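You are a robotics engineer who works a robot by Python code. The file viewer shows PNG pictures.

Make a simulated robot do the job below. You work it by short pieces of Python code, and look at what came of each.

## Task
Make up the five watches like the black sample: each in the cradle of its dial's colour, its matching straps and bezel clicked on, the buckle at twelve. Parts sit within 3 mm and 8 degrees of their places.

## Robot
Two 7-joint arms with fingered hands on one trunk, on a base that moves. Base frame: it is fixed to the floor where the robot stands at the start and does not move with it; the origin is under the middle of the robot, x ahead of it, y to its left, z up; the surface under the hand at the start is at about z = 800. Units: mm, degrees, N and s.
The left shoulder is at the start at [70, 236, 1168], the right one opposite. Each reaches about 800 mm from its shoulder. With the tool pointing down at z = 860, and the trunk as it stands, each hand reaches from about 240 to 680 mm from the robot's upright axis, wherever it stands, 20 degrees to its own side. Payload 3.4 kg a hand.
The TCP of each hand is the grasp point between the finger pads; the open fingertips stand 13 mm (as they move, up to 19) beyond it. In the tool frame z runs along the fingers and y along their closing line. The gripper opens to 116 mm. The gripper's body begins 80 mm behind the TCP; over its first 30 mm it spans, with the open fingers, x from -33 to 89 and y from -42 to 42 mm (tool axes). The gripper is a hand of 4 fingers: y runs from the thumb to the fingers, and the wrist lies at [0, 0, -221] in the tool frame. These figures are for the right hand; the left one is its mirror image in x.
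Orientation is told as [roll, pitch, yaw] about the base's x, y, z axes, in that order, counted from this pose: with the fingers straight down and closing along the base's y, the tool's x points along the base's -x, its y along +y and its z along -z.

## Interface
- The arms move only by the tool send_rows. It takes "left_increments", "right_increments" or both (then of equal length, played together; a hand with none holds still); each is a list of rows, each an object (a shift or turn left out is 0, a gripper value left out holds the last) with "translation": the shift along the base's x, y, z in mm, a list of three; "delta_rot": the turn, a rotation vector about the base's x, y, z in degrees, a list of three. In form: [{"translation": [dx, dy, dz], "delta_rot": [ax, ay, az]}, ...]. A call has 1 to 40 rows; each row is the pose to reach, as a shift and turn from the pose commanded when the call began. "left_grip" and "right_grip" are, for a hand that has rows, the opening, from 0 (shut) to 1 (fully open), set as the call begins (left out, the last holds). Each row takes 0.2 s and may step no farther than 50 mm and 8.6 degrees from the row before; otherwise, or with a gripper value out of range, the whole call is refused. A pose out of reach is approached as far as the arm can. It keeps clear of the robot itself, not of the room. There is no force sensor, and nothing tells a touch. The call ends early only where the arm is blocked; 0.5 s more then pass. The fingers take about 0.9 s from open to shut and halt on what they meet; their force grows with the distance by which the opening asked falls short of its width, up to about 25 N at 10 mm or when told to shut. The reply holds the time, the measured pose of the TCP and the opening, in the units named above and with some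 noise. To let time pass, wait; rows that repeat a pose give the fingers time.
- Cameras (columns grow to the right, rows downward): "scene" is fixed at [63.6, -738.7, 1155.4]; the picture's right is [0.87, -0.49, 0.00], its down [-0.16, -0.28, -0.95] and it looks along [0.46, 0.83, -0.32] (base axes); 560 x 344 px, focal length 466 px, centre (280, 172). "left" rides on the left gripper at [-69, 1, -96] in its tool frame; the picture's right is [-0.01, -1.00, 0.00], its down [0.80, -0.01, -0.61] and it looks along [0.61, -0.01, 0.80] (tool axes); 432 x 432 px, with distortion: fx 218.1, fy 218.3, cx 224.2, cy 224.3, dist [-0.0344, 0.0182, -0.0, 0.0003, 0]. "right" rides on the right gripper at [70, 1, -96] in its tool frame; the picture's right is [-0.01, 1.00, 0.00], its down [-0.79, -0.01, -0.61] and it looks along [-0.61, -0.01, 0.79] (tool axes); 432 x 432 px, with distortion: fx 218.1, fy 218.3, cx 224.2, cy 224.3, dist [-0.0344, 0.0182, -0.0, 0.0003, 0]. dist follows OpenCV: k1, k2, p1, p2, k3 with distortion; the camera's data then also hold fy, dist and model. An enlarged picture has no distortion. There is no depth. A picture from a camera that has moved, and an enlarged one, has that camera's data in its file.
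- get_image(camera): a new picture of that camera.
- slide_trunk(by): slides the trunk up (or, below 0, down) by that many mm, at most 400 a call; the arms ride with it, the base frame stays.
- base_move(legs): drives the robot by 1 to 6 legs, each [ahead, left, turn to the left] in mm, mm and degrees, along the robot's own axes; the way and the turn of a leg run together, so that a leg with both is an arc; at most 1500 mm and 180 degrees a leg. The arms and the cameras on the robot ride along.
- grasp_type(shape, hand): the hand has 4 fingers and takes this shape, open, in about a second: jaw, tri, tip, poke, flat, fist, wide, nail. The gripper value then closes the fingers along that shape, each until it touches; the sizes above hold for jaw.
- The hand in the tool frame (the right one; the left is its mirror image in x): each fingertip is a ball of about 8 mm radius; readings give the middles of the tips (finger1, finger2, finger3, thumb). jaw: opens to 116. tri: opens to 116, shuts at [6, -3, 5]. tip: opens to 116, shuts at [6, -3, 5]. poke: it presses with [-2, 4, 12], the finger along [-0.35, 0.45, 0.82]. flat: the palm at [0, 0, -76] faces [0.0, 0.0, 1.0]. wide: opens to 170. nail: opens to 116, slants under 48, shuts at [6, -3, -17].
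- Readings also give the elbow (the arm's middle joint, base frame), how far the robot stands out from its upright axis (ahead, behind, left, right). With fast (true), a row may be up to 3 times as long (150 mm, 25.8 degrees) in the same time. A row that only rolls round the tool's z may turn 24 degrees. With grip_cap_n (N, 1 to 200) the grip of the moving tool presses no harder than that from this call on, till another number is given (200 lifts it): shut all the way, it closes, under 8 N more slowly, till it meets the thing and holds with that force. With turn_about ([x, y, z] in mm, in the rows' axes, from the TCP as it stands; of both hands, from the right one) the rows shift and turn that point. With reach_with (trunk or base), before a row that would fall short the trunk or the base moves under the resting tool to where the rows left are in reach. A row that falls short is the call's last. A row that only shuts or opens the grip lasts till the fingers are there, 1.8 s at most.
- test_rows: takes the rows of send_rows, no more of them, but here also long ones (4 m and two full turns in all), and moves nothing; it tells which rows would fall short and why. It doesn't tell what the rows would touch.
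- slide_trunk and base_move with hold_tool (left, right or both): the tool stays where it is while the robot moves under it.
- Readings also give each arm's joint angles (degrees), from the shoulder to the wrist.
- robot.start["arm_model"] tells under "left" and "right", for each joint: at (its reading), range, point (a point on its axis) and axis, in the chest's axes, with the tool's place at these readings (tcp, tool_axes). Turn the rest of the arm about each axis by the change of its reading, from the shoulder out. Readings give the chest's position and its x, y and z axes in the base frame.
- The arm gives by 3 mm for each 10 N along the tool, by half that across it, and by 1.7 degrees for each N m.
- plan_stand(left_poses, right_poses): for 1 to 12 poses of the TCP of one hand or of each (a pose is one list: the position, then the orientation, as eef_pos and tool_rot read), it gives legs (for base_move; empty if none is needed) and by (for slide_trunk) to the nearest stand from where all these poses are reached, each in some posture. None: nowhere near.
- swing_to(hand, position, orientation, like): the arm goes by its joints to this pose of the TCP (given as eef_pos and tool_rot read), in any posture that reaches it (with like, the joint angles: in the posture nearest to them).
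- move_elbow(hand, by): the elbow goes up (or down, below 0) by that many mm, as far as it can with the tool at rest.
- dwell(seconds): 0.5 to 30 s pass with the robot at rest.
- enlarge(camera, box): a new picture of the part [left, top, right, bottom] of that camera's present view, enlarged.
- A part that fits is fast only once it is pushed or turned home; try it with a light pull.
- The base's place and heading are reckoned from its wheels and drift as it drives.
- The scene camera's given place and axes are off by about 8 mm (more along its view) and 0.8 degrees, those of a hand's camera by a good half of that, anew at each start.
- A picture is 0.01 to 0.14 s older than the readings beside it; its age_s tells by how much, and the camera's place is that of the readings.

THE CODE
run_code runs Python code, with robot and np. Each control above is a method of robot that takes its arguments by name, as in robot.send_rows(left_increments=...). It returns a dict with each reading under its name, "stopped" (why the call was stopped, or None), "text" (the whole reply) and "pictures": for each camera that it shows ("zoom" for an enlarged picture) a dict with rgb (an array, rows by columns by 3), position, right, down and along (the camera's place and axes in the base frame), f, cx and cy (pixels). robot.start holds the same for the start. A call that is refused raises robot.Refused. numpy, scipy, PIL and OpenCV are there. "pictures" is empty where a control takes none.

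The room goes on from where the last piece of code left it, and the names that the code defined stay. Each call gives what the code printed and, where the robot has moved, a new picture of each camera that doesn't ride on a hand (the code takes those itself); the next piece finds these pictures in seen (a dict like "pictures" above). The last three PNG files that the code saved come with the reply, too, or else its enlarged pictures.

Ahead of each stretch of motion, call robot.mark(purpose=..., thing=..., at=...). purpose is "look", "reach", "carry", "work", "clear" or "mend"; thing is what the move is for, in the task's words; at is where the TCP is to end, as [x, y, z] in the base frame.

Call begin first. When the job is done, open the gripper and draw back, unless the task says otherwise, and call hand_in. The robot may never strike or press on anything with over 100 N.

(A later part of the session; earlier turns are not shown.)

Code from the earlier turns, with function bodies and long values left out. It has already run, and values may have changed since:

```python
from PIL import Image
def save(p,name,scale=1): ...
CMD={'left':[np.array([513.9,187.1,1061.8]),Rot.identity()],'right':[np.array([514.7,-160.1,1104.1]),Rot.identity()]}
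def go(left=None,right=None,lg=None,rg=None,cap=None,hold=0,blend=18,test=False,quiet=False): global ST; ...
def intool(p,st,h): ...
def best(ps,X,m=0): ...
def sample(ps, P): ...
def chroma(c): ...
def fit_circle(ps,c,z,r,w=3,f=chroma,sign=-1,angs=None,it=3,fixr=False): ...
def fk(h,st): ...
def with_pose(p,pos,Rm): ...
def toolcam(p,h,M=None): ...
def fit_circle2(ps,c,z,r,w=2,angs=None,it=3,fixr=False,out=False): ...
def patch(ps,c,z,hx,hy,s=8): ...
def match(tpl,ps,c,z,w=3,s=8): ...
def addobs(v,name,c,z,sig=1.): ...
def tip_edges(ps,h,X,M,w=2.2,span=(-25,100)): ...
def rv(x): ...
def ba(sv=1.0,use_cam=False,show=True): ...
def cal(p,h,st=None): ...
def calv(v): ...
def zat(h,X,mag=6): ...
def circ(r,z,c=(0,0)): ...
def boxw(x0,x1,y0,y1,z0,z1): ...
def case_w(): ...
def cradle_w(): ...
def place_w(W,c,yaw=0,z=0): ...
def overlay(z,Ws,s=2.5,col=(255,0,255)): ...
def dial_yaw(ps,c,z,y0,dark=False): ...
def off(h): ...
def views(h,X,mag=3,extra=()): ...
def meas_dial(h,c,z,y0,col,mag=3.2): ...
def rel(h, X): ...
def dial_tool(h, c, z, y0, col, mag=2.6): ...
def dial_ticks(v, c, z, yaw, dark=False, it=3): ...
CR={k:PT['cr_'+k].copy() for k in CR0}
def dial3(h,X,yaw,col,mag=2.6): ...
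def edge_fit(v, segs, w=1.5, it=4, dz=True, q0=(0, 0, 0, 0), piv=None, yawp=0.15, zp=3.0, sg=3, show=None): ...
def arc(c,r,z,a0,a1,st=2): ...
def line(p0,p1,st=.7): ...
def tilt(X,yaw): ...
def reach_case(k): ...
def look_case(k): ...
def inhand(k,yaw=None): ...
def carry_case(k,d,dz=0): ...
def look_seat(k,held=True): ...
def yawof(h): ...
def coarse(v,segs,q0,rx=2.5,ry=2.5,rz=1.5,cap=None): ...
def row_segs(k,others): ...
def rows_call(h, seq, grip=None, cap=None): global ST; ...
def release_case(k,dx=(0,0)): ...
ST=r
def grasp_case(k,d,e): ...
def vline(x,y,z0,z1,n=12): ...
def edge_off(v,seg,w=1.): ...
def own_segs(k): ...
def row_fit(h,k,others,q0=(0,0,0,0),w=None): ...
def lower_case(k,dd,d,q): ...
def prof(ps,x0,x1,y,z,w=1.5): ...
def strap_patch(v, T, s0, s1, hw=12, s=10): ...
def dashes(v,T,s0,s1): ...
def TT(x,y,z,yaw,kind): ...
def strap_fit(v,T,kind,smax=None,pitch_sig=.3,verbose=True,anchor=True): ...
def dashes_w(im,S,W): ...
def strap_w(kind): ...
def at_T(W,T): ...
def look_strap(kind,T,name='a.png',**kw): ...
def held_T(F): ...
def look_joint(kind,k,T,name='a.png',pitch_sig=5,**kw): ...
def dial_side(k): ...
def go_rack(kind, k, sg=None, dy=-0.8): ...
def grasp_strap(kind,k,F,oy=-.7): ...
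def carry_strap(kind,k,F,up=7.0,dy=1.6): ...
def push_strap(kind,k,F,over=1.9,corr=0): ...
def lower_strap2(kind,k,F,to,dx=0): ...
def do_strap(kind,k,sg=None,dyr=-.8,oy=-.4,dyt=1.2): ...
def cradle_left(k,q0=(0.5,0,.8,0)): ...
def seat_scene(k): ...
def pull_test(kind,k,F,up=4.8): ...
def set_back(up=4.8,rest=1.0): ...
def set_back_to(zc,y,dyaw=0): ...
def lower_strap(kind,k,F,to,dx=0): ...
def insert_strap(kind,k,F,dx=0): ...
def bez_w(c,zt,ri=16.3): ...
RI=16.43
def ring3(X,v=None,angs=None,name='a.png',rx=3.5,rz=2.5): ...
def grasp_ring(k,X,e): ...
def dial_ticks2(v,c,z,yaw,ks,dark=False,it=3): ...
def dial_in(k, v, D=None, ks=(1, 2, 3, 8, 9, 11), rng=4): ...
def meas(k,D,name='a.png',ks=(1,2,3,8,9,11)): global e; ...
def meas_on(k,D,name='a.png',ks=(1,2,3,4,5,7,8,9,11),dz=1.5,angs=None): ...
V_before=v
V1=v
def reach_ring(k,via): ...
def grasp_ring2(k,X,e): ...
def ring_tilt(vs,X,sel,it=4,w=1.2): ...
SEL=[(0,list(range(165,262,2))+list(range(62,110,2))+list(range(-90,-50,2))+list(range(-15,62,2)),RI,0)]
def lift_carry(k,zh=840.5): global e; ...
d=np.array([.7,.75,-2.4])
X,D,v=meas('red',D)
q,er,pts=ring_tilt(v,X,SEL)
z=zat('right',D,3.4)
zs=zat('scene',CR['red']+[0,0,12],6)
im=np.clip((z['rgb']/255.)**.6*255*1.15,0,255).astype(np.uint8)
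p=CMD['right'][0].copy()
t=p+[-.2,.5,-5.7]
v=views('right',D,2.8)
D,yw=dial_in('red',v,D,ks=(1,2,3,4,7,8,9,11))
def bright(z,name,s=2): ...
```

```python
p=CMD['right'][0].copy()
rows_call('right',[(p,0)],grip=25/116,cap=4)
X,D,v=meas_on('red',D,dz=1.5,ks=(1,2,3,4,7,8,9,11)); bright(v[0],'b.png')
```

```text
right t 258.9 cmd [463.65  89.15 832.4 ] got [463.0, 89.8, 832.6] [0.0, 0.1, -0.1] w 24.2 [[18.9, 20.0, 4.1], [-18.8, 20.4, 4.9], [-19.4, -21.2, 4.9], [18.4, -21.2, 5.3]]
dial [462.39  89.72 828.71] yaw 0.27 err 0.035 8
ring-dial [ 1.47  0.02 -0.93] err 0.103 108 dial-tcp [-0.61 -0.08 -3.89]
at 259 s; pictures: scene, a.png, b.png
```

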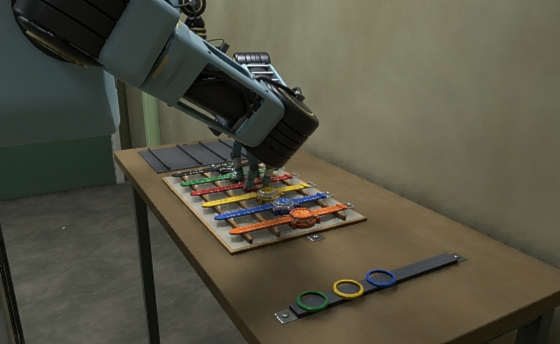

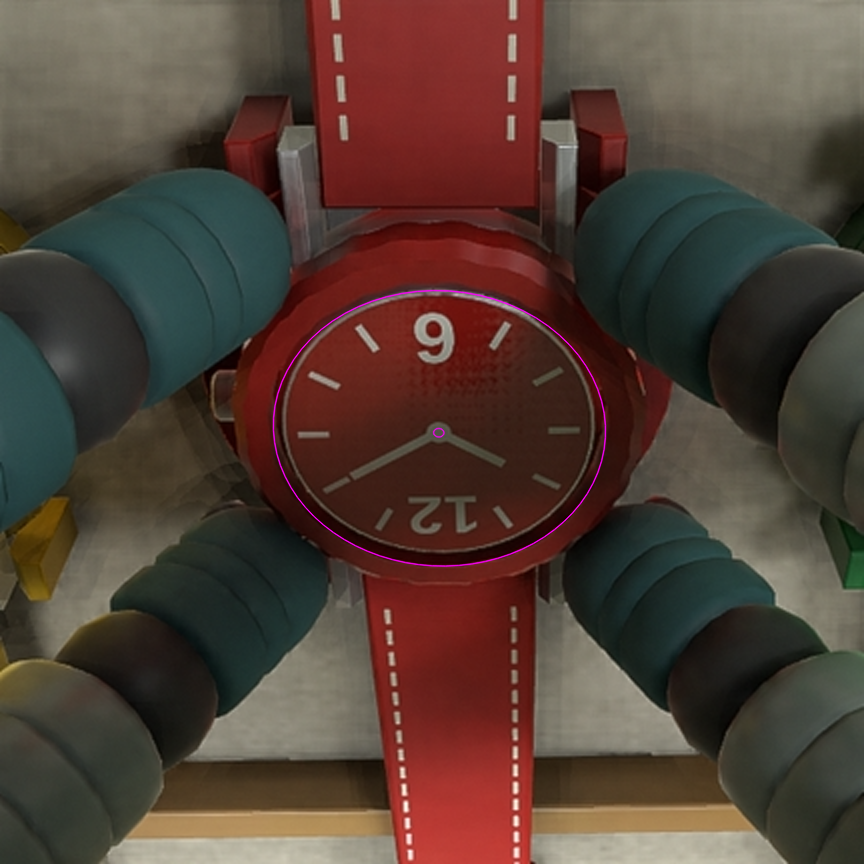

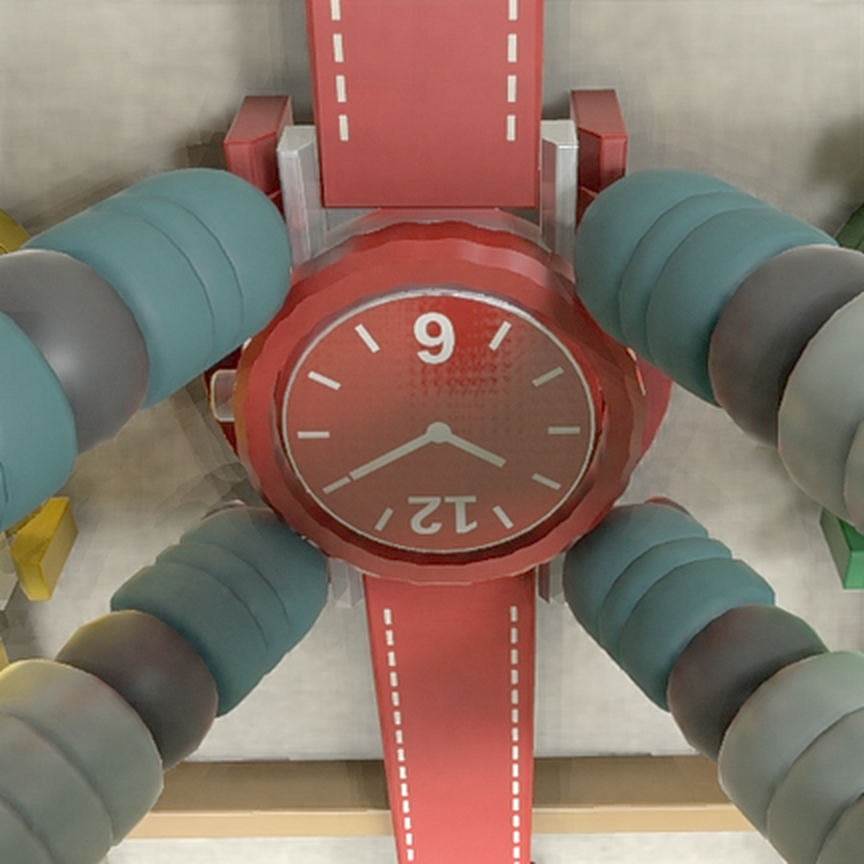

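```python
def conc(k,v,D):
    # ring offset from the dial, ring top taken 1.05 above the dial; inner and outer edges
    X=D+[0,0,1.05]
    c,r,er,n=fit_circle2(v,X,X[2],RI,w=.7,angs=list(range(-100,101,2)),fixr=True)
    c2,r2,er2,n2=fit_circle2(v,X,X[2],RI,w=.7,angs=list(range(-110,111,2)),fixr=False)
    print(k,'ring offset',(c-D[:2]).round(2),er,n,'| free r',(c2-D[:2]).round(2),r2,er2); return c-D[:2]
def press_ring(k,D,dt):
    # dt: dial - tcp now
    p0=CMD['right'][0].copy(); c=np.array([.5*(dt[0]+.6),.5*dt[1]+.3,0]); up=dt[2]+16.6
    robot.mark(purpose='work',thing=k+' bezel',at=(p0+c+[0,0,up-8.7]).round(1).tolist())
    rows_call('right',[(p0,0),(p0+[0,0,2],0),(p0+c*.5+[0,0,8],0),(p0+c+[0,0,up],0)],grip=31/116,cap=15)
    v=views('right',D,2.8); D,yw=dial_in(k,v,D,ks=(1,2,3,4,5,7,8,9,11)); conc(k,v,D); bright(v[0],'b.png'); dt=D-v[0]['tcp']; print('dial-tcp',dt)
    assert -19<dt[2]<-14.6 and abs(dt[0]+.6)<2.5 and abs(dt[1])<2.5
    p1=CMD['right'][0].copy(); c=np.array([.5*(dt[0]+.6),.5*dt[1],0]); dn=dt[2]+7.7
    rows_call('right',[(p1+c*.5,0),(p1+c,0),(p1+c+[0,0,dn*.25],0),(p1+c+[0,0,dn*.62],0),(p1+c+[0,0,dn],0),(p1+c+[0,0,dn],0)],grip=0,cap=15)
    print('give',ST['right_eef_pos'][2]-CMD['right'][0][2])
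    p2=CMD['right'][0].copy()
    rows_call('right',[(p2+[0,0,4],0),(p2+[0,0,8.5],0)])
    robot.mark(purpose='clear',thing=k+' bezel',at=(p2+[0,0,14]).round(1).tolist())
    rows_call('right',[(p2+[0,0,11],0),(p2+[0,0,14],0)],grip=40/116)
    v=views('right',D,2.8); D,yw=dial_in(k,v,D,ks=(1,2,3,4,5,7,8,9,11)); conc(k,v,D); bright(v[0],'a.png'); return D,v
print('orange loose:'); Do,_=dial_in('orange',V_before,np.array([462.33,-104.15,829.76]),ks=(1,2,3,4,5,7,8,9,11)); conc('orange',V_before,Do)
print('orange clicked:'); Do,_=dial_in('orange',V1,np.array([461.92,-103.91,829.31]),ks=(1,2,3,4,5,7,8,9,11)); conc('orange',V1,Do)
conc('red',v,D)
D,v=press_ring('red',D,D-v[0]['tcp'])
```

```text
orange loose:
dial [ 462.34 -104.15  829.76] yaw 0.05 err 0.033 9
orange ring offset [-0.44 -0.45] 0.051 96 | free r [-0.37 -0.44] 16.38 0.088
orange clicked:
dial [ 461.92 -103.91  829.32] yaw -0.07 err 0.055 9
orange ring offset [-0.05  0.  ] 0.051 93 | free r [-0.01  0.  ] 16.4 0.063
red ring offset [-0.24 -0.  ] 0.054 97 | free r [-0.11 -0.03] 16.33 0.075
right t 260.5 cmd [463.65  89.4  845.11] got [462.5, 90.9, 845.1] [0.0, 0.1, -0.1] w 30.2 [[18.8, 24.1, 3.2], [-18.8, 23.0, 5.3], [-19.0, -23.7, 5.3], [19.1, -24.6, 5.5]]
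dial [462.32  89.59 829.18] yaw 0.38 err 0.025 9
red ring offset [-0.16 -0.01] 0.058 99 | free r [-0.1  -0.02] 16.38 0.056
dial-tcp [ -0.18  -1.31 -15.92]
right t 262.9 cmd [463.86  88.75 836.89] got [464.0, 89.6, 843.0] [0.1, -0.3, -0.2] w 0.0 [[19.3, 6.8, 4.4], [-18.4, 4.5, 4.4], [-19.2, -5.2, 4.0], [19.0, -3.1, 4.2]]
give 6.109775125348619
right t 263.9 cmd [463.86  88.75 845.39] got [462.8, 89.9, 846.4] [0.0, 0.1, -0.3] w 0.0 [[19.3, 6.8, 4.4], [-18.4, 4.5, 4.4], [-19.2, -5.2, 4.0], [19.0, -3.1, 4.2]]
right t 264.8 cmd [463.86  88.75 850.89] got [463.8, 89.6, 851.6] [0.0, 0.1, -0.3] w 37.4 [[19.0, 27.4, 5.4], [-18.6, 27.1, 4.1], [-18.7, -27.4, 5.3], [18.7, -27.2, 5.1]]
dial [462.79  89.31 828.69] yaw 0.33 err 0.017 9
red ring offset [ 0.01 -0.04] 0.095 101 | free r [-0.03 -0.01] 16.47 0.076
at 265 s; pictures: scene, b.png, a.png
```

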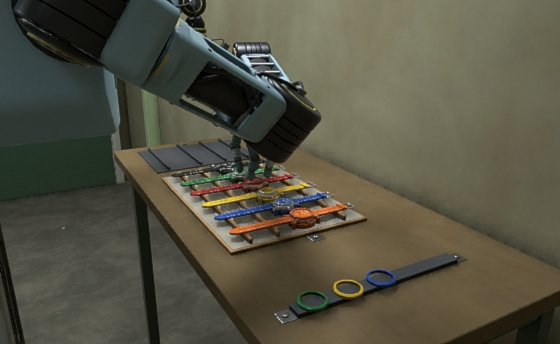

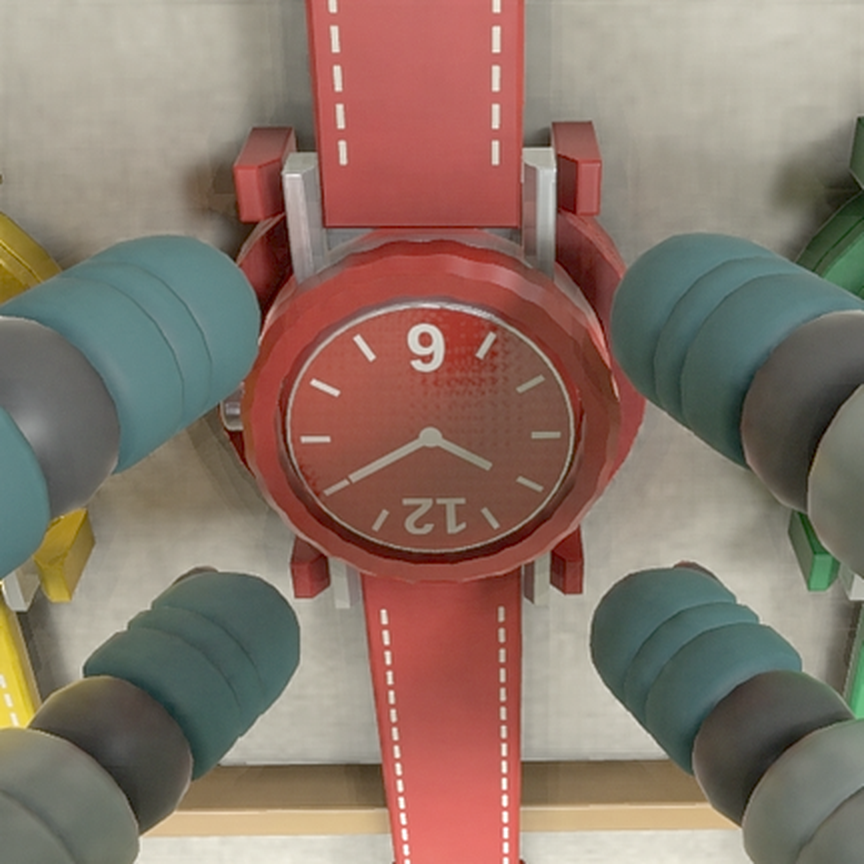

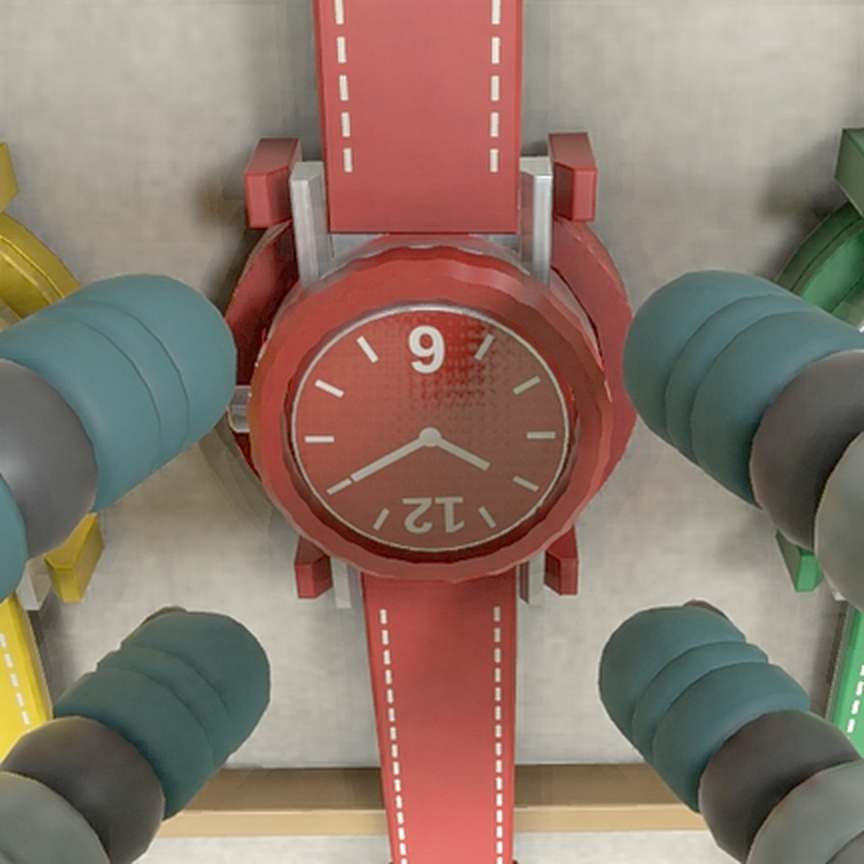

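```python
p=CMD['right'][0].copy()
X,e,v=reach_ring('blue',[(p+[0,-12,12],0)])
```

```text
right t 268.1 cmd [ 463.2 -313.   827. ] got [462.2, -314.5, 827.7] [0.0, 0.1, -0.3] w 39.2 [[19.7, 28.4, 5.2], [-18.7, 27.8, 4.7], [-18.7, -27.7, 5.7], [19.2, -27.6, 4.8]]
ring top [ 461.59 -313.21  813.93] rel [ -0.61   1.29 -13.77] err 0.075 118
at 268 s; pictures: scene, a.png
```

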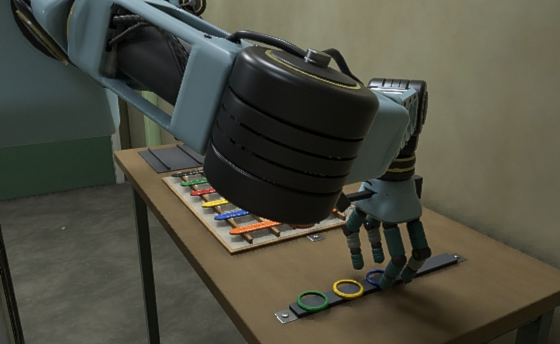

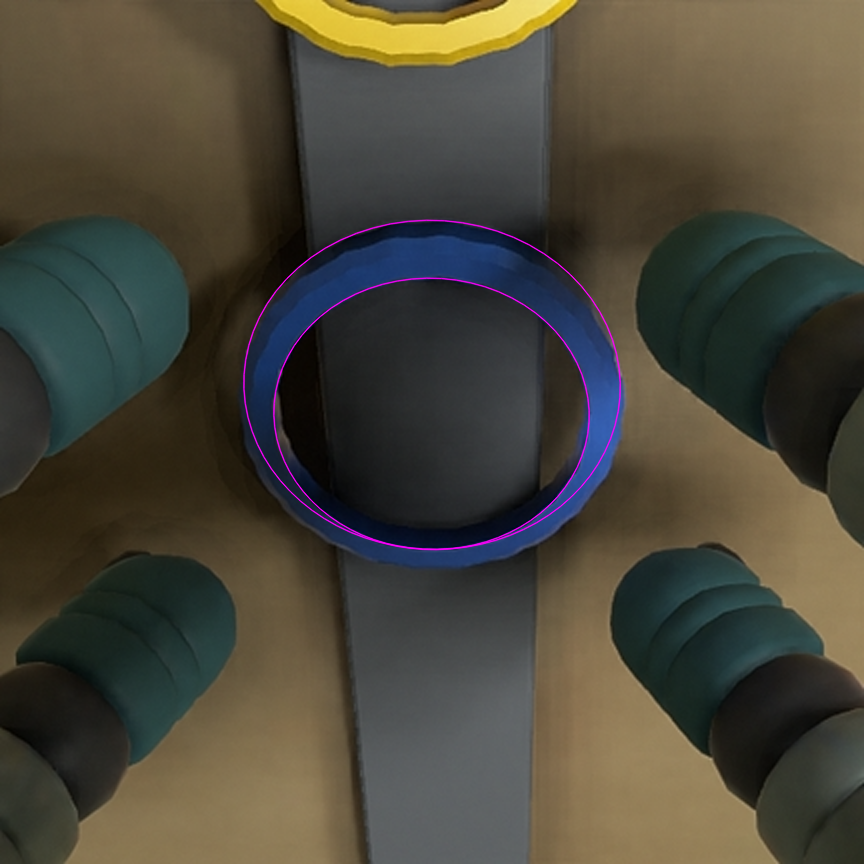

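```python
def down_ring(k,X,e):
    p=CMD['right'][0].copy(); tx=.5*(X[:2]+[.7,-.1])+.5*(p[:2]+e[:2]+[.7,-.1])
    c=np.array([*(tx-p[:2]),0]); dz=e[2]+1.9
    rows_call('right',[(p+c+[0,0,dz*.3],0),(p+c+[0,0,dz*.75],0),(p+c+[0,0,dz],0)],grip=33/116)
    X,e,v=ring3(X); return X,e
def close_ring(k,X,e):
    assert -2.8<e[2]<-.9 and np.abs(e[:2]+[.7,0]).max()<2.0,'off'
    p=CMD['right'][0].copy()
    rows_call('right',[(p+[.4*(e[0]+.7),.4*e[1],0],0)]*2,grip=22/116,cap=4)
    X,e,v=ring3(X); q,er,pts=ring_tilt(v,X,SEL); print('tilt',q[3:],er); return X,e
X,e=down_ring('blue',X,e)
X,e=close_ring('blue',X,e)
```

```text
right t 269.2 cmd [ 462.79 -312.56  815.13] got [462.9, -312.8, 816.3] [0.0, 0.1, -0.2] w 33.6 [[18.8, 24.4, 4.8], [-19.3, 23.6, 3.9], [-19.4, -25.3, 4.4], [19.3, -24.0, 3.9]]
ring top [ 461.45 -313.44  815.15] rel [-1.45 -0.64 -1.15] err 0.058 118
right t 270.5 cmd [ 462.49 -312.82  815.13] got [463.5, -313.4, 815.9] [0.0, 0.1, -0.3] w 23.8 [[19.2, 18.5, 4.3], [-19.3, 18.5, 4.0], [-18.7, -18.0, 3.1], [18.6, -18.6, 3.7]]
ring top [ 461.91 -313.34  815.46] rel [-1.59  0.06 -0.44] err 0.075 114
tilt [ 0.18 -0.56] 0.06901266337680845
at 271 s; pictures: scene, a.png
```

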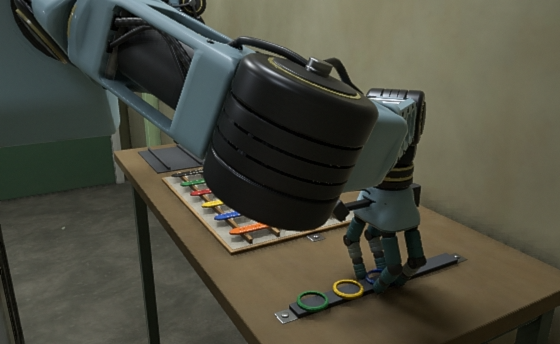

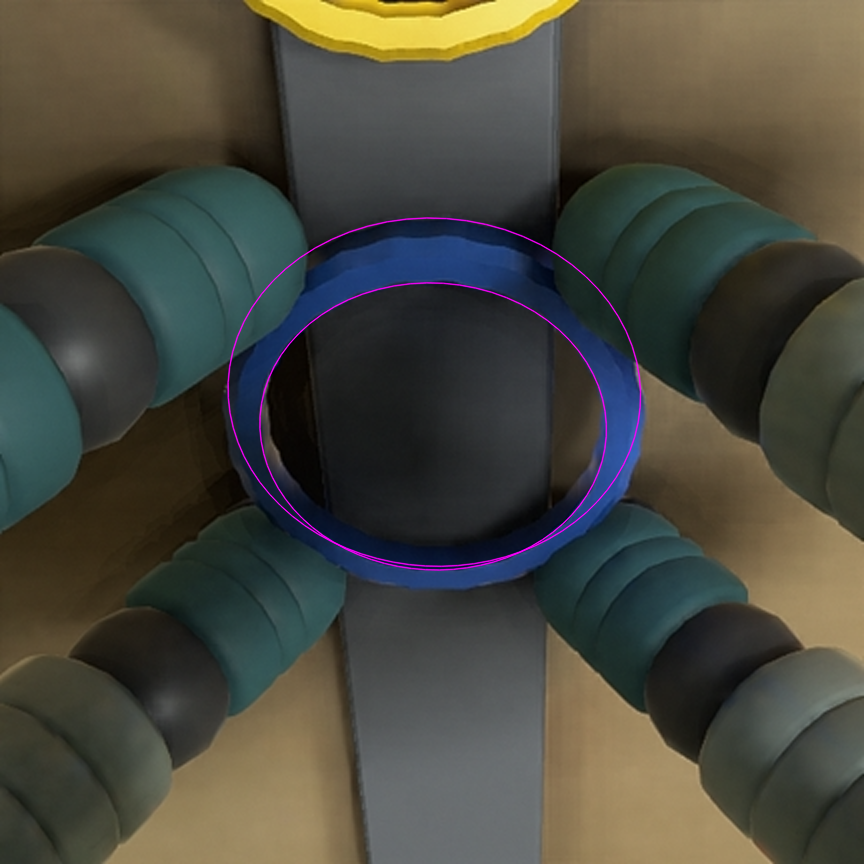

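```python
def lift_carry(k):
    global e
    robot.mark(purpose='carry',thing=k+' bezel',at=[round(CR[k][0]+.7,1),round(CR[k][1]-.2,1),833.0])
    p=CMD['right'][0].copy()
    rows_call('right',[(p+[0,0,2],0),(p+[0,0,6],0),(p+[0,0,14],0)])
    X,e,v=ring3(np.array(ST['right_eef_pos'])+e)
    q,er,pts=ring_tilt(v,X,SEL); print('tilt',q[3:],er)
    assert np.abs(q[3:]).max()<2.2 and -2.8<e[2]<.6,'hold'
    tgt=np.array([CR[k][0]-e[0]-.4,CR[k][1]-e[1]-.6,836.3-e[2]]); p=CMD['right'][0].copy()
    go(right=[(np.array([p[0]+.06*(tgt[0]-p[0]),p[1]+18,862]),0),(np.array([tgt[0]+.04*(p[0]-tgt[0]),tgt[1]-14,864]),0),(tgt,0,50)])
    X,D,v=meas(k,np.array([*CR[k][:2],829.])); q,er,pts=ring_tilt(v,X,SEL); print('tilt',q[3:],er); return X,D,v
X,D,v=lift_carry('blue')
```

```text
right t 271.6 cmd [ 462.49 -312.82  829.13] got [464.0, -312.7, 829.5] [0.0, 0.1, -0.3] w 23.8 [[19.2, 18.5, 4.3], [-19.3, 18.5, 4.0], [-18.7, -18.0, 3.1], [18.4, -18.3, 4.0]]
ring top [ 462.33 -312.47  829.19] rel [-1.67  0.23 -0.31] err 0.098 105
tilt [-0.49 -0.73] 0.0713992345601202
right t 274.5 cmd [463.88 -39.97 836.61] got [463.1, -40.8, 837.4] [0.0, 0.1, -0.2] w 23.8 [[19.3, 18.3, 4.0], [-19.3, 18.5, 4.0], [-18.7, -18.0, 3.1], [18.4, -18.3, 4.0]]
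ring top [461.7  -40.76 836.94] rel [-1.4   0.04 -0.46] err 0.095 110
dial [460.62 -40.24 829.45] yaw -0.66 err 0.039 6
ring-dial [ 1.08 -0.52  7.49]
tilt [ 0.06 -0.04] 0.08835332257572404
at 274 s; pictures: scene, a.png
```

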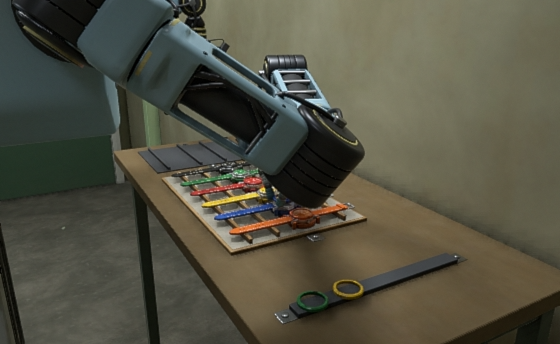

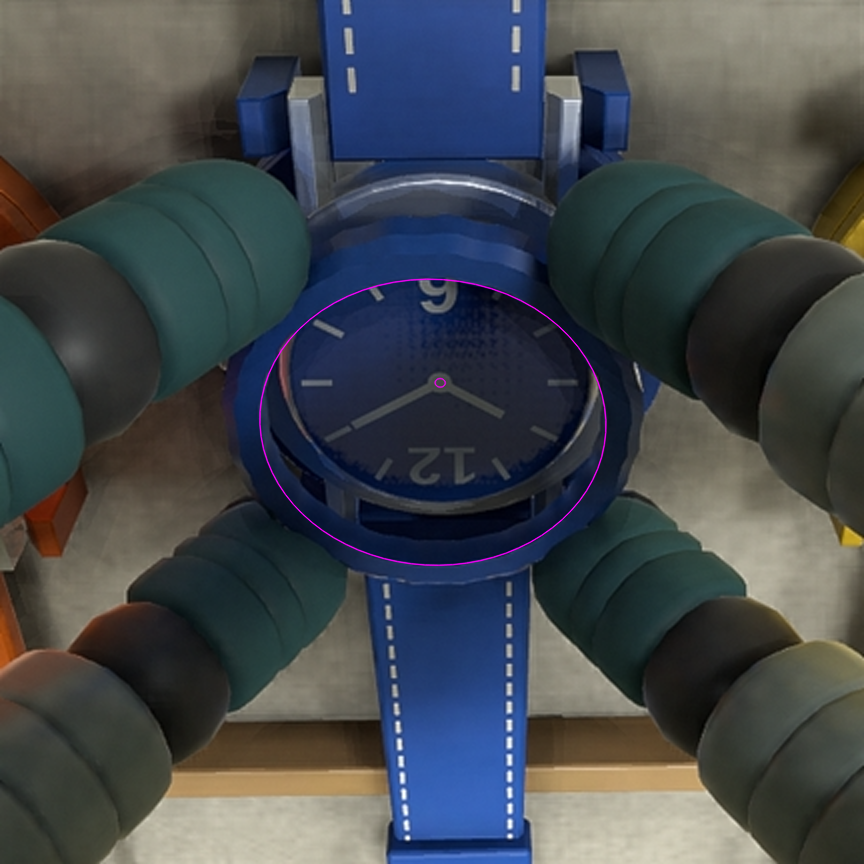

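```python
def lower_ring(k,X,D,v,g=.85):
    p=CMD['right'][0].copy(); d=np.array([*(-g*(X-D)[:2]),0]); dz=(D-v[0]['tcp'])[2]+3.9
    rows_call('right',[(p+d+[0,0,dz*.25],0),(p+d+[0,0,dz*.45],0),(p+d+[0,0,dz*.75],0),(p+d+[0,0,dz],0)])
    X,D,v=meas(k,D,ks=(1,2,3,4,8,9,11)); q,er,pts=ring_tilt(v,X,SEL); print('tilt',q[3:],er,'dial-tcp',D-v[0]['tcp']); return X,D,v
X,D,v=lower_ring('blue',X,D,v)
```

```text
right t 275.5 cmd [462.96 -39.52 832.56] got [461.7, -39.9, 832.8] [0.0, 0.1, -0.3] w 23.8 [[19.3, 18.3, 4.0], [-19.3, 18.5, 4.0], [-18.7, -18.0, 3.1], [18.4, -18.3, 4.0]]
ring top [460.45 -39.89 832.15] rel [-1.25  0.01 -0.65] err 0.075 106
dial [460.57 -39.88 827.4 ] yaw -0.8 err 0.049 7
ring-dial [-0.12 -0.01  4.75]
tilt [-0.42  0.07] 0.0765353473585133 dial-tcp [-1.13  0.02 -5.4 ]
at 275 s; pictures: scene, a.png
```

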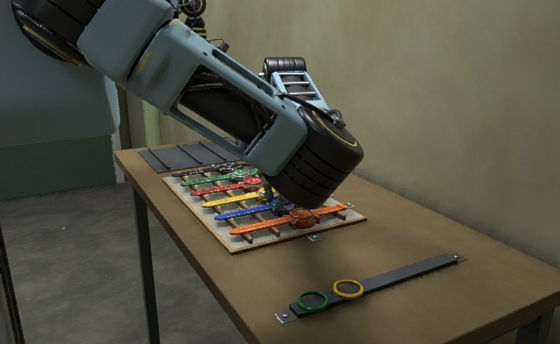

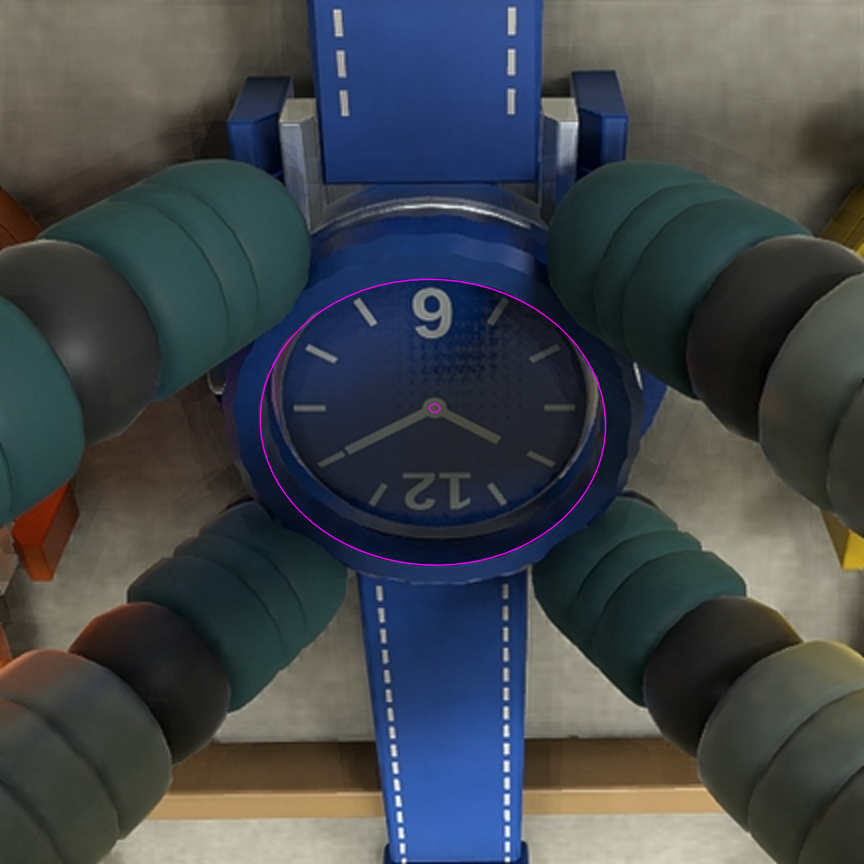

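```python
dt=D-v[0]['tcp']; p=CMD['right'][0].copy()
rows_call('right',[(p+[0,0,-1.5],0)])
X,D,v=meas('blue',D,ks=(1,2,3,4,8,9,11)); dt=D-v[0]['tcp']; print(dt)
assert (X-D)[2]<4.2 and np.abs((X-D)[:2]).max()<.9
D,v=press_ring('blue',D,dt)
```

```text
right t 276.1 cmd [462.96 -39.52 831.06] got [463.2, -39.9, 831.9] [0.0, 0.1, -0.2] w 23.8 [[19.3, 18.3, 4.0], [-19.3, 18.5, 4.0], [-18.7, -18.0, 3.1], [18.4, -18.3, 4.0]]
ring top [462.55 -39.84 830.6 ] rel [-0.65  0.06 -1.3 ] err 0.101 104
dial [462.21 -39.5  828.47] yaw -0.83 err 0.035 7
ring-dial [ 0.33 -0.35  2.13]
[-0.99  0.4  -3.43]
right t 277.9 cmd [462.77 -39.02 844.22] got [463.7, -40.1, 843.8] [0.0, 0.1, -0.2] w 30.2 [[18.8, 23.5, 3.4], [-19.1, 21.8, 4.3], [-18.5, -23.1, 3.8], [19.3, -24.1, 4.8]]
dial [462.84 -40.7  828.84] yaw -0.38 err 0.033 9
blue ring offset [ 0.03 -0.28] 0.054 95 | free r [ 0.01 -0.27] 16.45 0.055
dial-tcp [ -0.86  -0.6  -14.96]
right t 280.2 cmd [462.64 -39.32 836.96] got [463.0, -36.9, 842.6] [0.2, 0.3, -0.2] w 0.0 [[19.2, 4.6, 5.1], [-19.2, 4.2, 4.3], [-18.5, -6.2, 4.2], [18.7, -3.4, 4.9]]
give 5.635217823419566
right t 281.1 cmd [462.64 -39.32 845.46] got [462.4, -40.6, 846.4] [-0.1, 0.1, -0.3] w 0.0 [[18.9, 6.5, 4.8], [-19.2, 4.2, 4.3], [-18.5, -6.2, 4.2], [18.6, -3.8, 4.6]]
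right t 282.0 cmd [462.64 -39.32 850.96] got [461.9, -39.5, 851.6] [-0.1, 0.1, -0.3] w 38.9 [[18.9, 26.7, 5.1], [-18.8, 26.6, 3.5], [-18.5, -26.6, 3.6], [19.4, -27.1, 5.3]]
dial [461.39 -40.05 828.89] yaw 0.01 err 0.031 9
blue ring offset [-0.09 -0.05] 0.051 101 | free r [-0.11 -0.03] 16.44 0.052
at 282 s; pictures: scene, b.png, a.png
```

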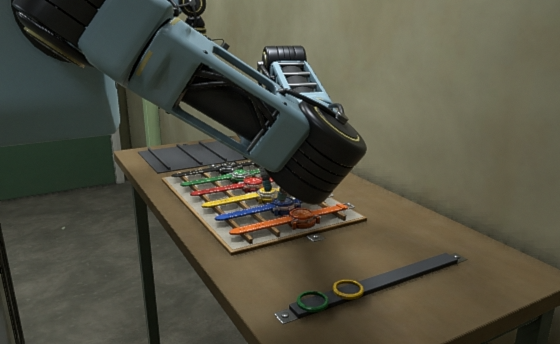

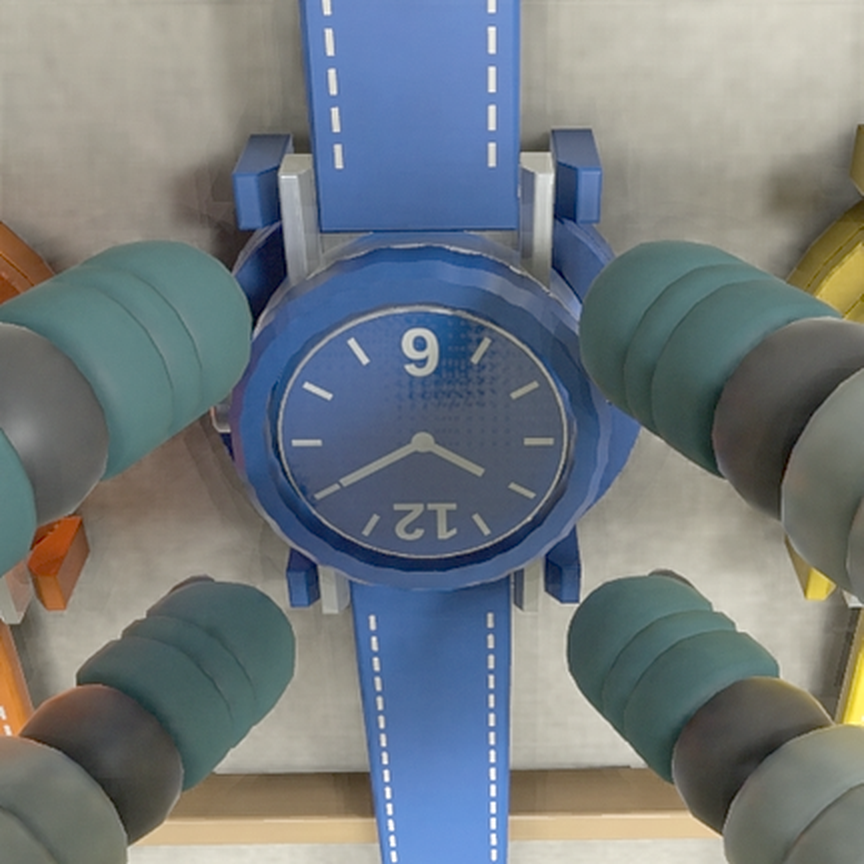

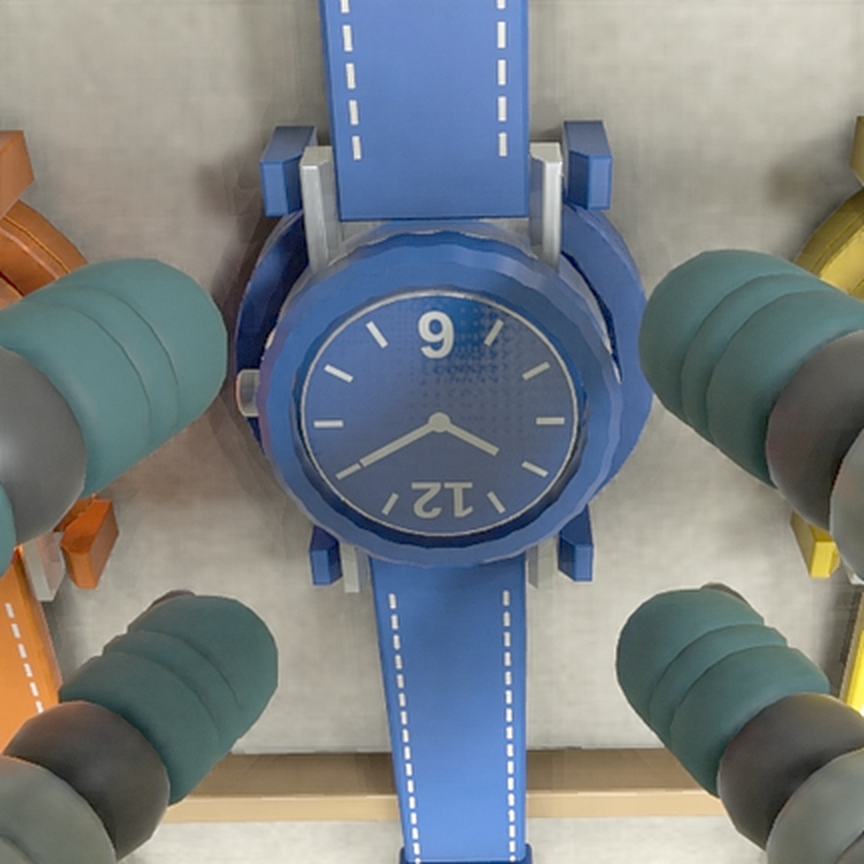

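```python
offs=[]
for mag in (2.8,3.5,4.2):
    v=views('right',D,mag); D_,yw=dial_in('blue',v,D,ks=(1,2,3,4,5,7,8,9,11)); offs.append(conc('blue',v,D_))
print(np.mean(offs,0))
assert np.abs(np.mean(offs,0)).max()<.13
p=CMD['right'][0].copy()
X,e,v=reach_ring('yellow',[(p+[-2,-12,12],0)])
```

```text
dial [461.37 -40.03 828.96] yaw 0.02 err 0.033 9
blue ring offset [-0.1  -0.07] 0.051 101 | free r [-0.07 -0.06] 16.41 0.053
dial [461.37 -40.02 828.98] yaw 0.0 err 0.031 9
blue ring offset [-0.11 -0.07] 0.052 101 | free r [-0.07 -0.05] 16.4 0.095
dial [461.43 -40.02 828.89] yaw 0.03 err 0.024 9
blue ring offset [-0.08 -0.05] 0.051 101 | free r [-0.05 -0.04] 16.41 0.094
[-0.1  -0.06]
right t 285.0 cmd [ 407.3 -313.   827. ] got [407.9, -312.4, 825.6] [-0.1, 0.1, -0.3] w 40.2 [[19.4, 27.6, 4.5], [-19.3, 27.6, 3.5], [-18.3, -28.0, 4.8], [19.3, -28.6, 5.3]]
ring top [ 406.42 -312.07  813.59] rel [ -1.48   0.33 -12.01] err 0.099 105
at 285 s; pictures: scene, a.png
```

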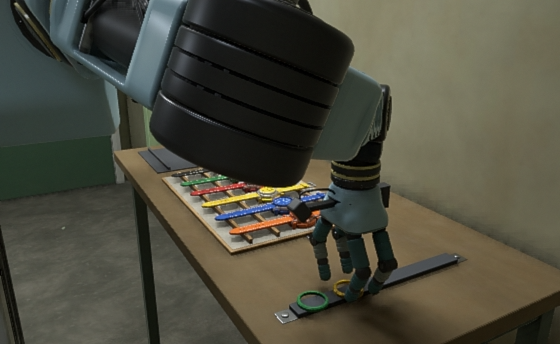

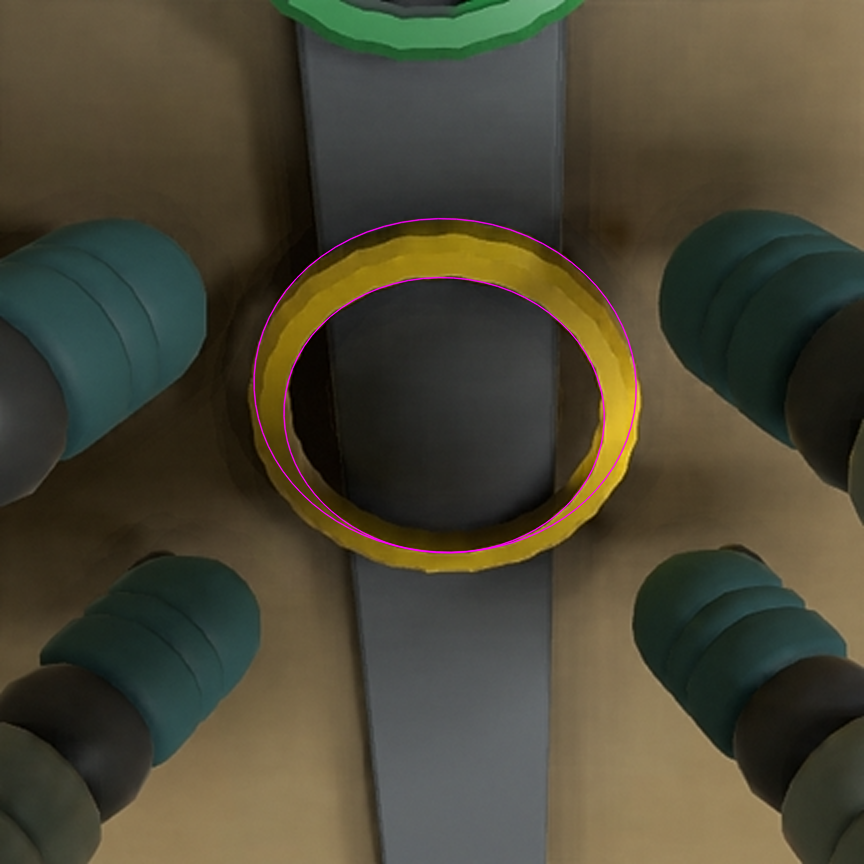

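```python
X,e=down_ring('yellow',X,e-[0,0,.9])
X,e=close_ring('yellow',X,e)
```

```text
right t 285.9 cmd [ 406.82 -312.47  815.99] got [406.9, -314.6, 816.6] [-0.1, 0.1, -0.3] w 31.8 [[18.9, 24.2, 4.1], [-19.8, 24.2, 4.7], [-18.9, -23.8, 5.2], [18.4, -24.4, 4.2]]
ring top [ 405.79 -314.18  814.09] rel [-1.11  0.42 -2.51] err 0.057 107
right t 287.3 cmd [ 406.66 -312.3   815.99] got [406.8, -314.4, 816.7] [-0.1, 0.1, -0.2] w 22.0 [[19.2, 17.2, 4.4], [-18.7, 18.1, 4.2], [-18.8, -17.9, 4.4], [19.8, -18.8, 4.4]]
ring top [ 405.76 -314.5   815.32] rel [-1.04 -0.1  -1.38] err 0.065 101
tilt [-0.03 -0.07] 0.07080268147678836
at 287 s; pictures: scene, a.png
```

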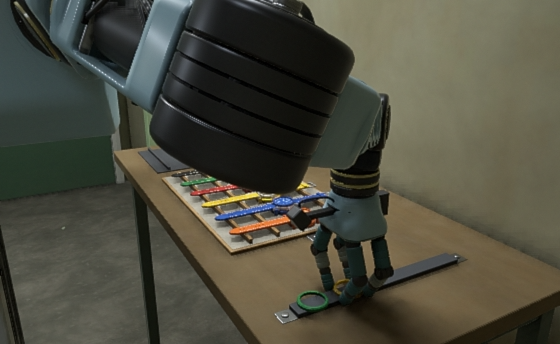

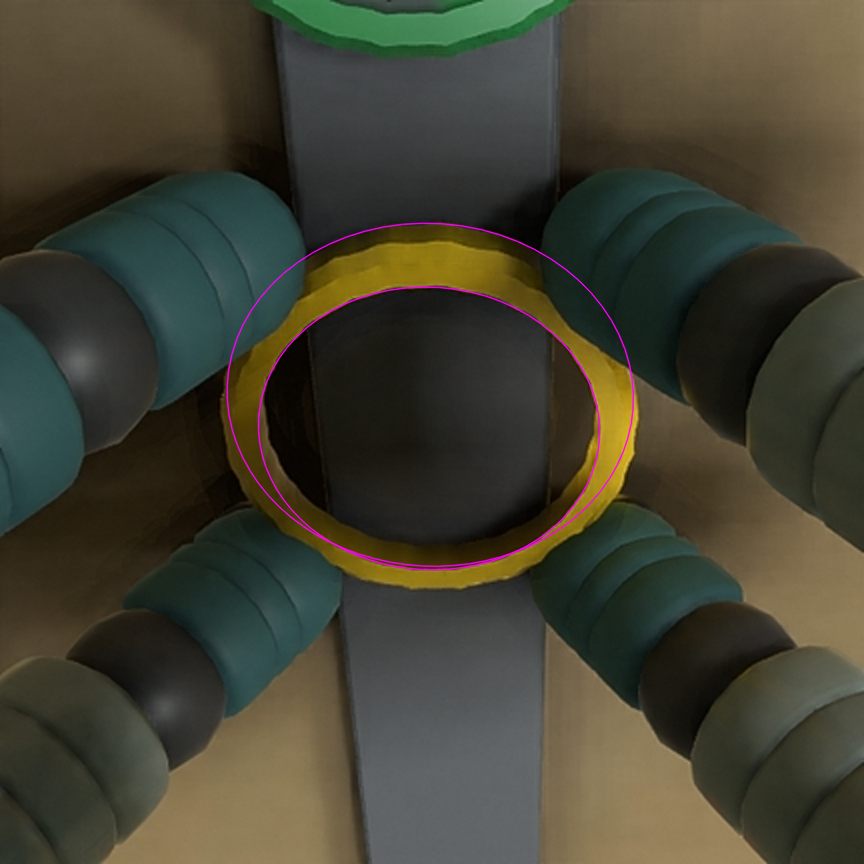

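```python
X,D,v=lift_carry('yellow')
```

```text
right t 288.4 cmd [ 406.66 -312.3   829.99] got [406.0, -312.5, 831.0] [-0.1, 0.1, -0.3] w 23.7 [[19.2, 17.2, 4.4], [-18.7, 18.1, 4.2], [-18.8, -17.9, 4.4], [18.9, -19.1, 4.2]]
ring top [ 405.16 -312.79  829.43] rel [-0.84 -0.29 -1.57] err 0.098 104
tilt [-0.25  0.6 ] 0.06987130590245627
right t 291.7 cmd [462.99  24.54 837.87] got [461.8, 22.7, 837.9] [-0.1, 0.1, -0.3] w 23.8 [[19.2, 17.2, 4.4], [-19.5, 17.0, 5.2], [-18.8, -17.9, 4.4], [19.1, -18.7, 4.5]]
ring top [461.1   22.24 836.15] rel [-0.7  -0.46 -1.75] err 0.096 115
dial [461.23  23.59 828.86] yaw -0.07 err 0.039 6
ring-dial [-0.12 -1.34  7.3 ]
tilt [0.34 1.04] 0.0840782179763977
at 292 s; pictures: scene, a.png
```

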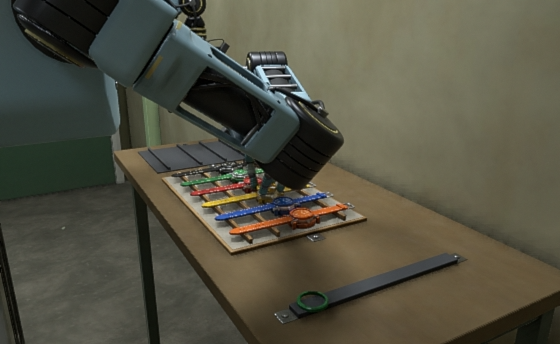

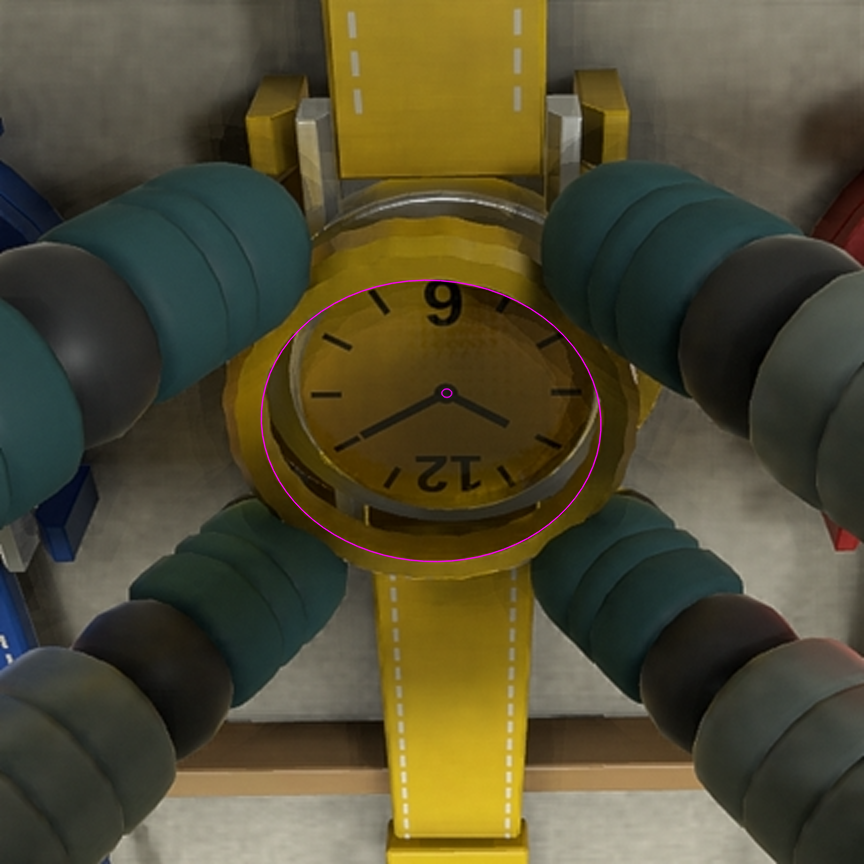

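```python
X,D,v=lower_ring('yellow',X,D,v,g=.8)
```

```text
right t 292.8 cmd [463.09  25.61 832.73] got [464.4, 24.6, 833.2] [-0.1, 0.1, -0.2] w 23.8 [[19.2, 17.2, 4.4], [-19.5, 17.0, 5.2], [-18.8, -17.9, 4.4], [19.1, -18.7, 4.5]]
ring top [463.81  24.15 831.32] rel [-0.59 -0.45 -1.88] err 0.095 108
dial [462.63  24.81 829.18] yaw -0.35 err 0.025 7
ring-dial [ 1.18 -0.66  2.14]
tilt [0.18 0.84] 0.073108995155442 dial-tcp [-1.77  0.21 -4.02]
at 293 s; pictures: scene, a.png
```

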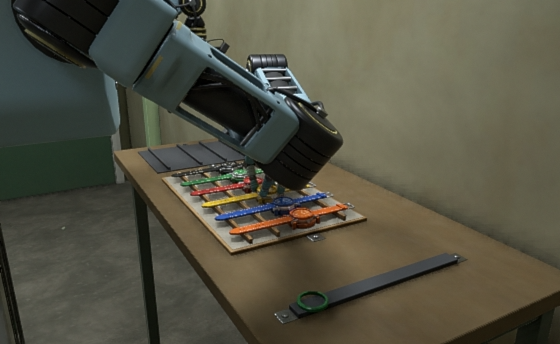

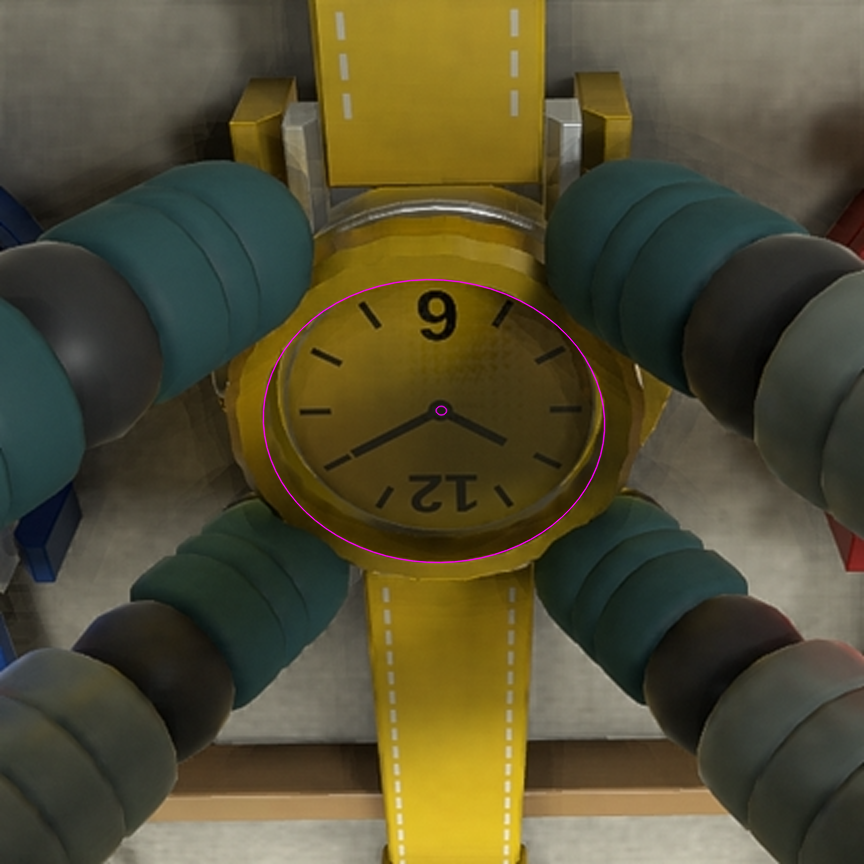

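```python
D,v=press_ring('yellow',D,D-v[0]['tcp'])
```

```text
right t 294.4 cmd [462.5   26.02 845.31] got [462.1, 24.6, 845.8] [-0.1, 0.1, -0.3] w 30.9 [[19.1, 22.7, 3.3], [-18.6, 23.1, 3.5], [-19.2, -22.8, 5.3], [19.0, -23.9, 6.0]]
dial [461.67  24.33 829.22] yaw -0.07 err 0.022 9
yellow ring offset [-0.05 -0.31] 0.053 100 | free r [-0.09 -0.31] 16.46 0.053
dial-tcp [ -0.43  -0.27 -16.58]
right t 296.8 cmd [462.59  25.89 836.43] got [462.0, 26.9, 841.3] [0.1, -0.1, -0.3] w 0.1 [[18.9, 7.2, 4.0], [-19.5, 6.4, 3.4], [-19.7, -3.6, 4.1], [19.0, -2.5, 5.0]]
give 4.870635895943224
right t 297.8 cmd [462.59  25.89 844.93] got [461.6, 24.7, 845.8] [0.0, 0.1, -0.2] w 0.1 [[18.9, 7.2, 4.0], [-19.5, 6.4, 3.4], [-19.7, -3.6, 4.1], [17.6, -3.2, 4.1]]
right t 298.7 cmd [462.59  25.89 850.43] got [461.7, 25.9, 852.0] [0.0, 0.1, -0.2] w 38.3 [[19.1, 26.8, 5.1], [-19.3, 27.1, 5.1], [-19.1, -27.4, 4.8], [18.8, -27.0, 5.7]]
dial [461.56  25.36 829.75] yaw 0.71 err 0.023 9
yellow ring offset [-0.   -0.02] 0.053 100 | free r [-0.03 -0.02] 16.45 0.068
at 299 s; pictures: scene, b.png, a.png
```

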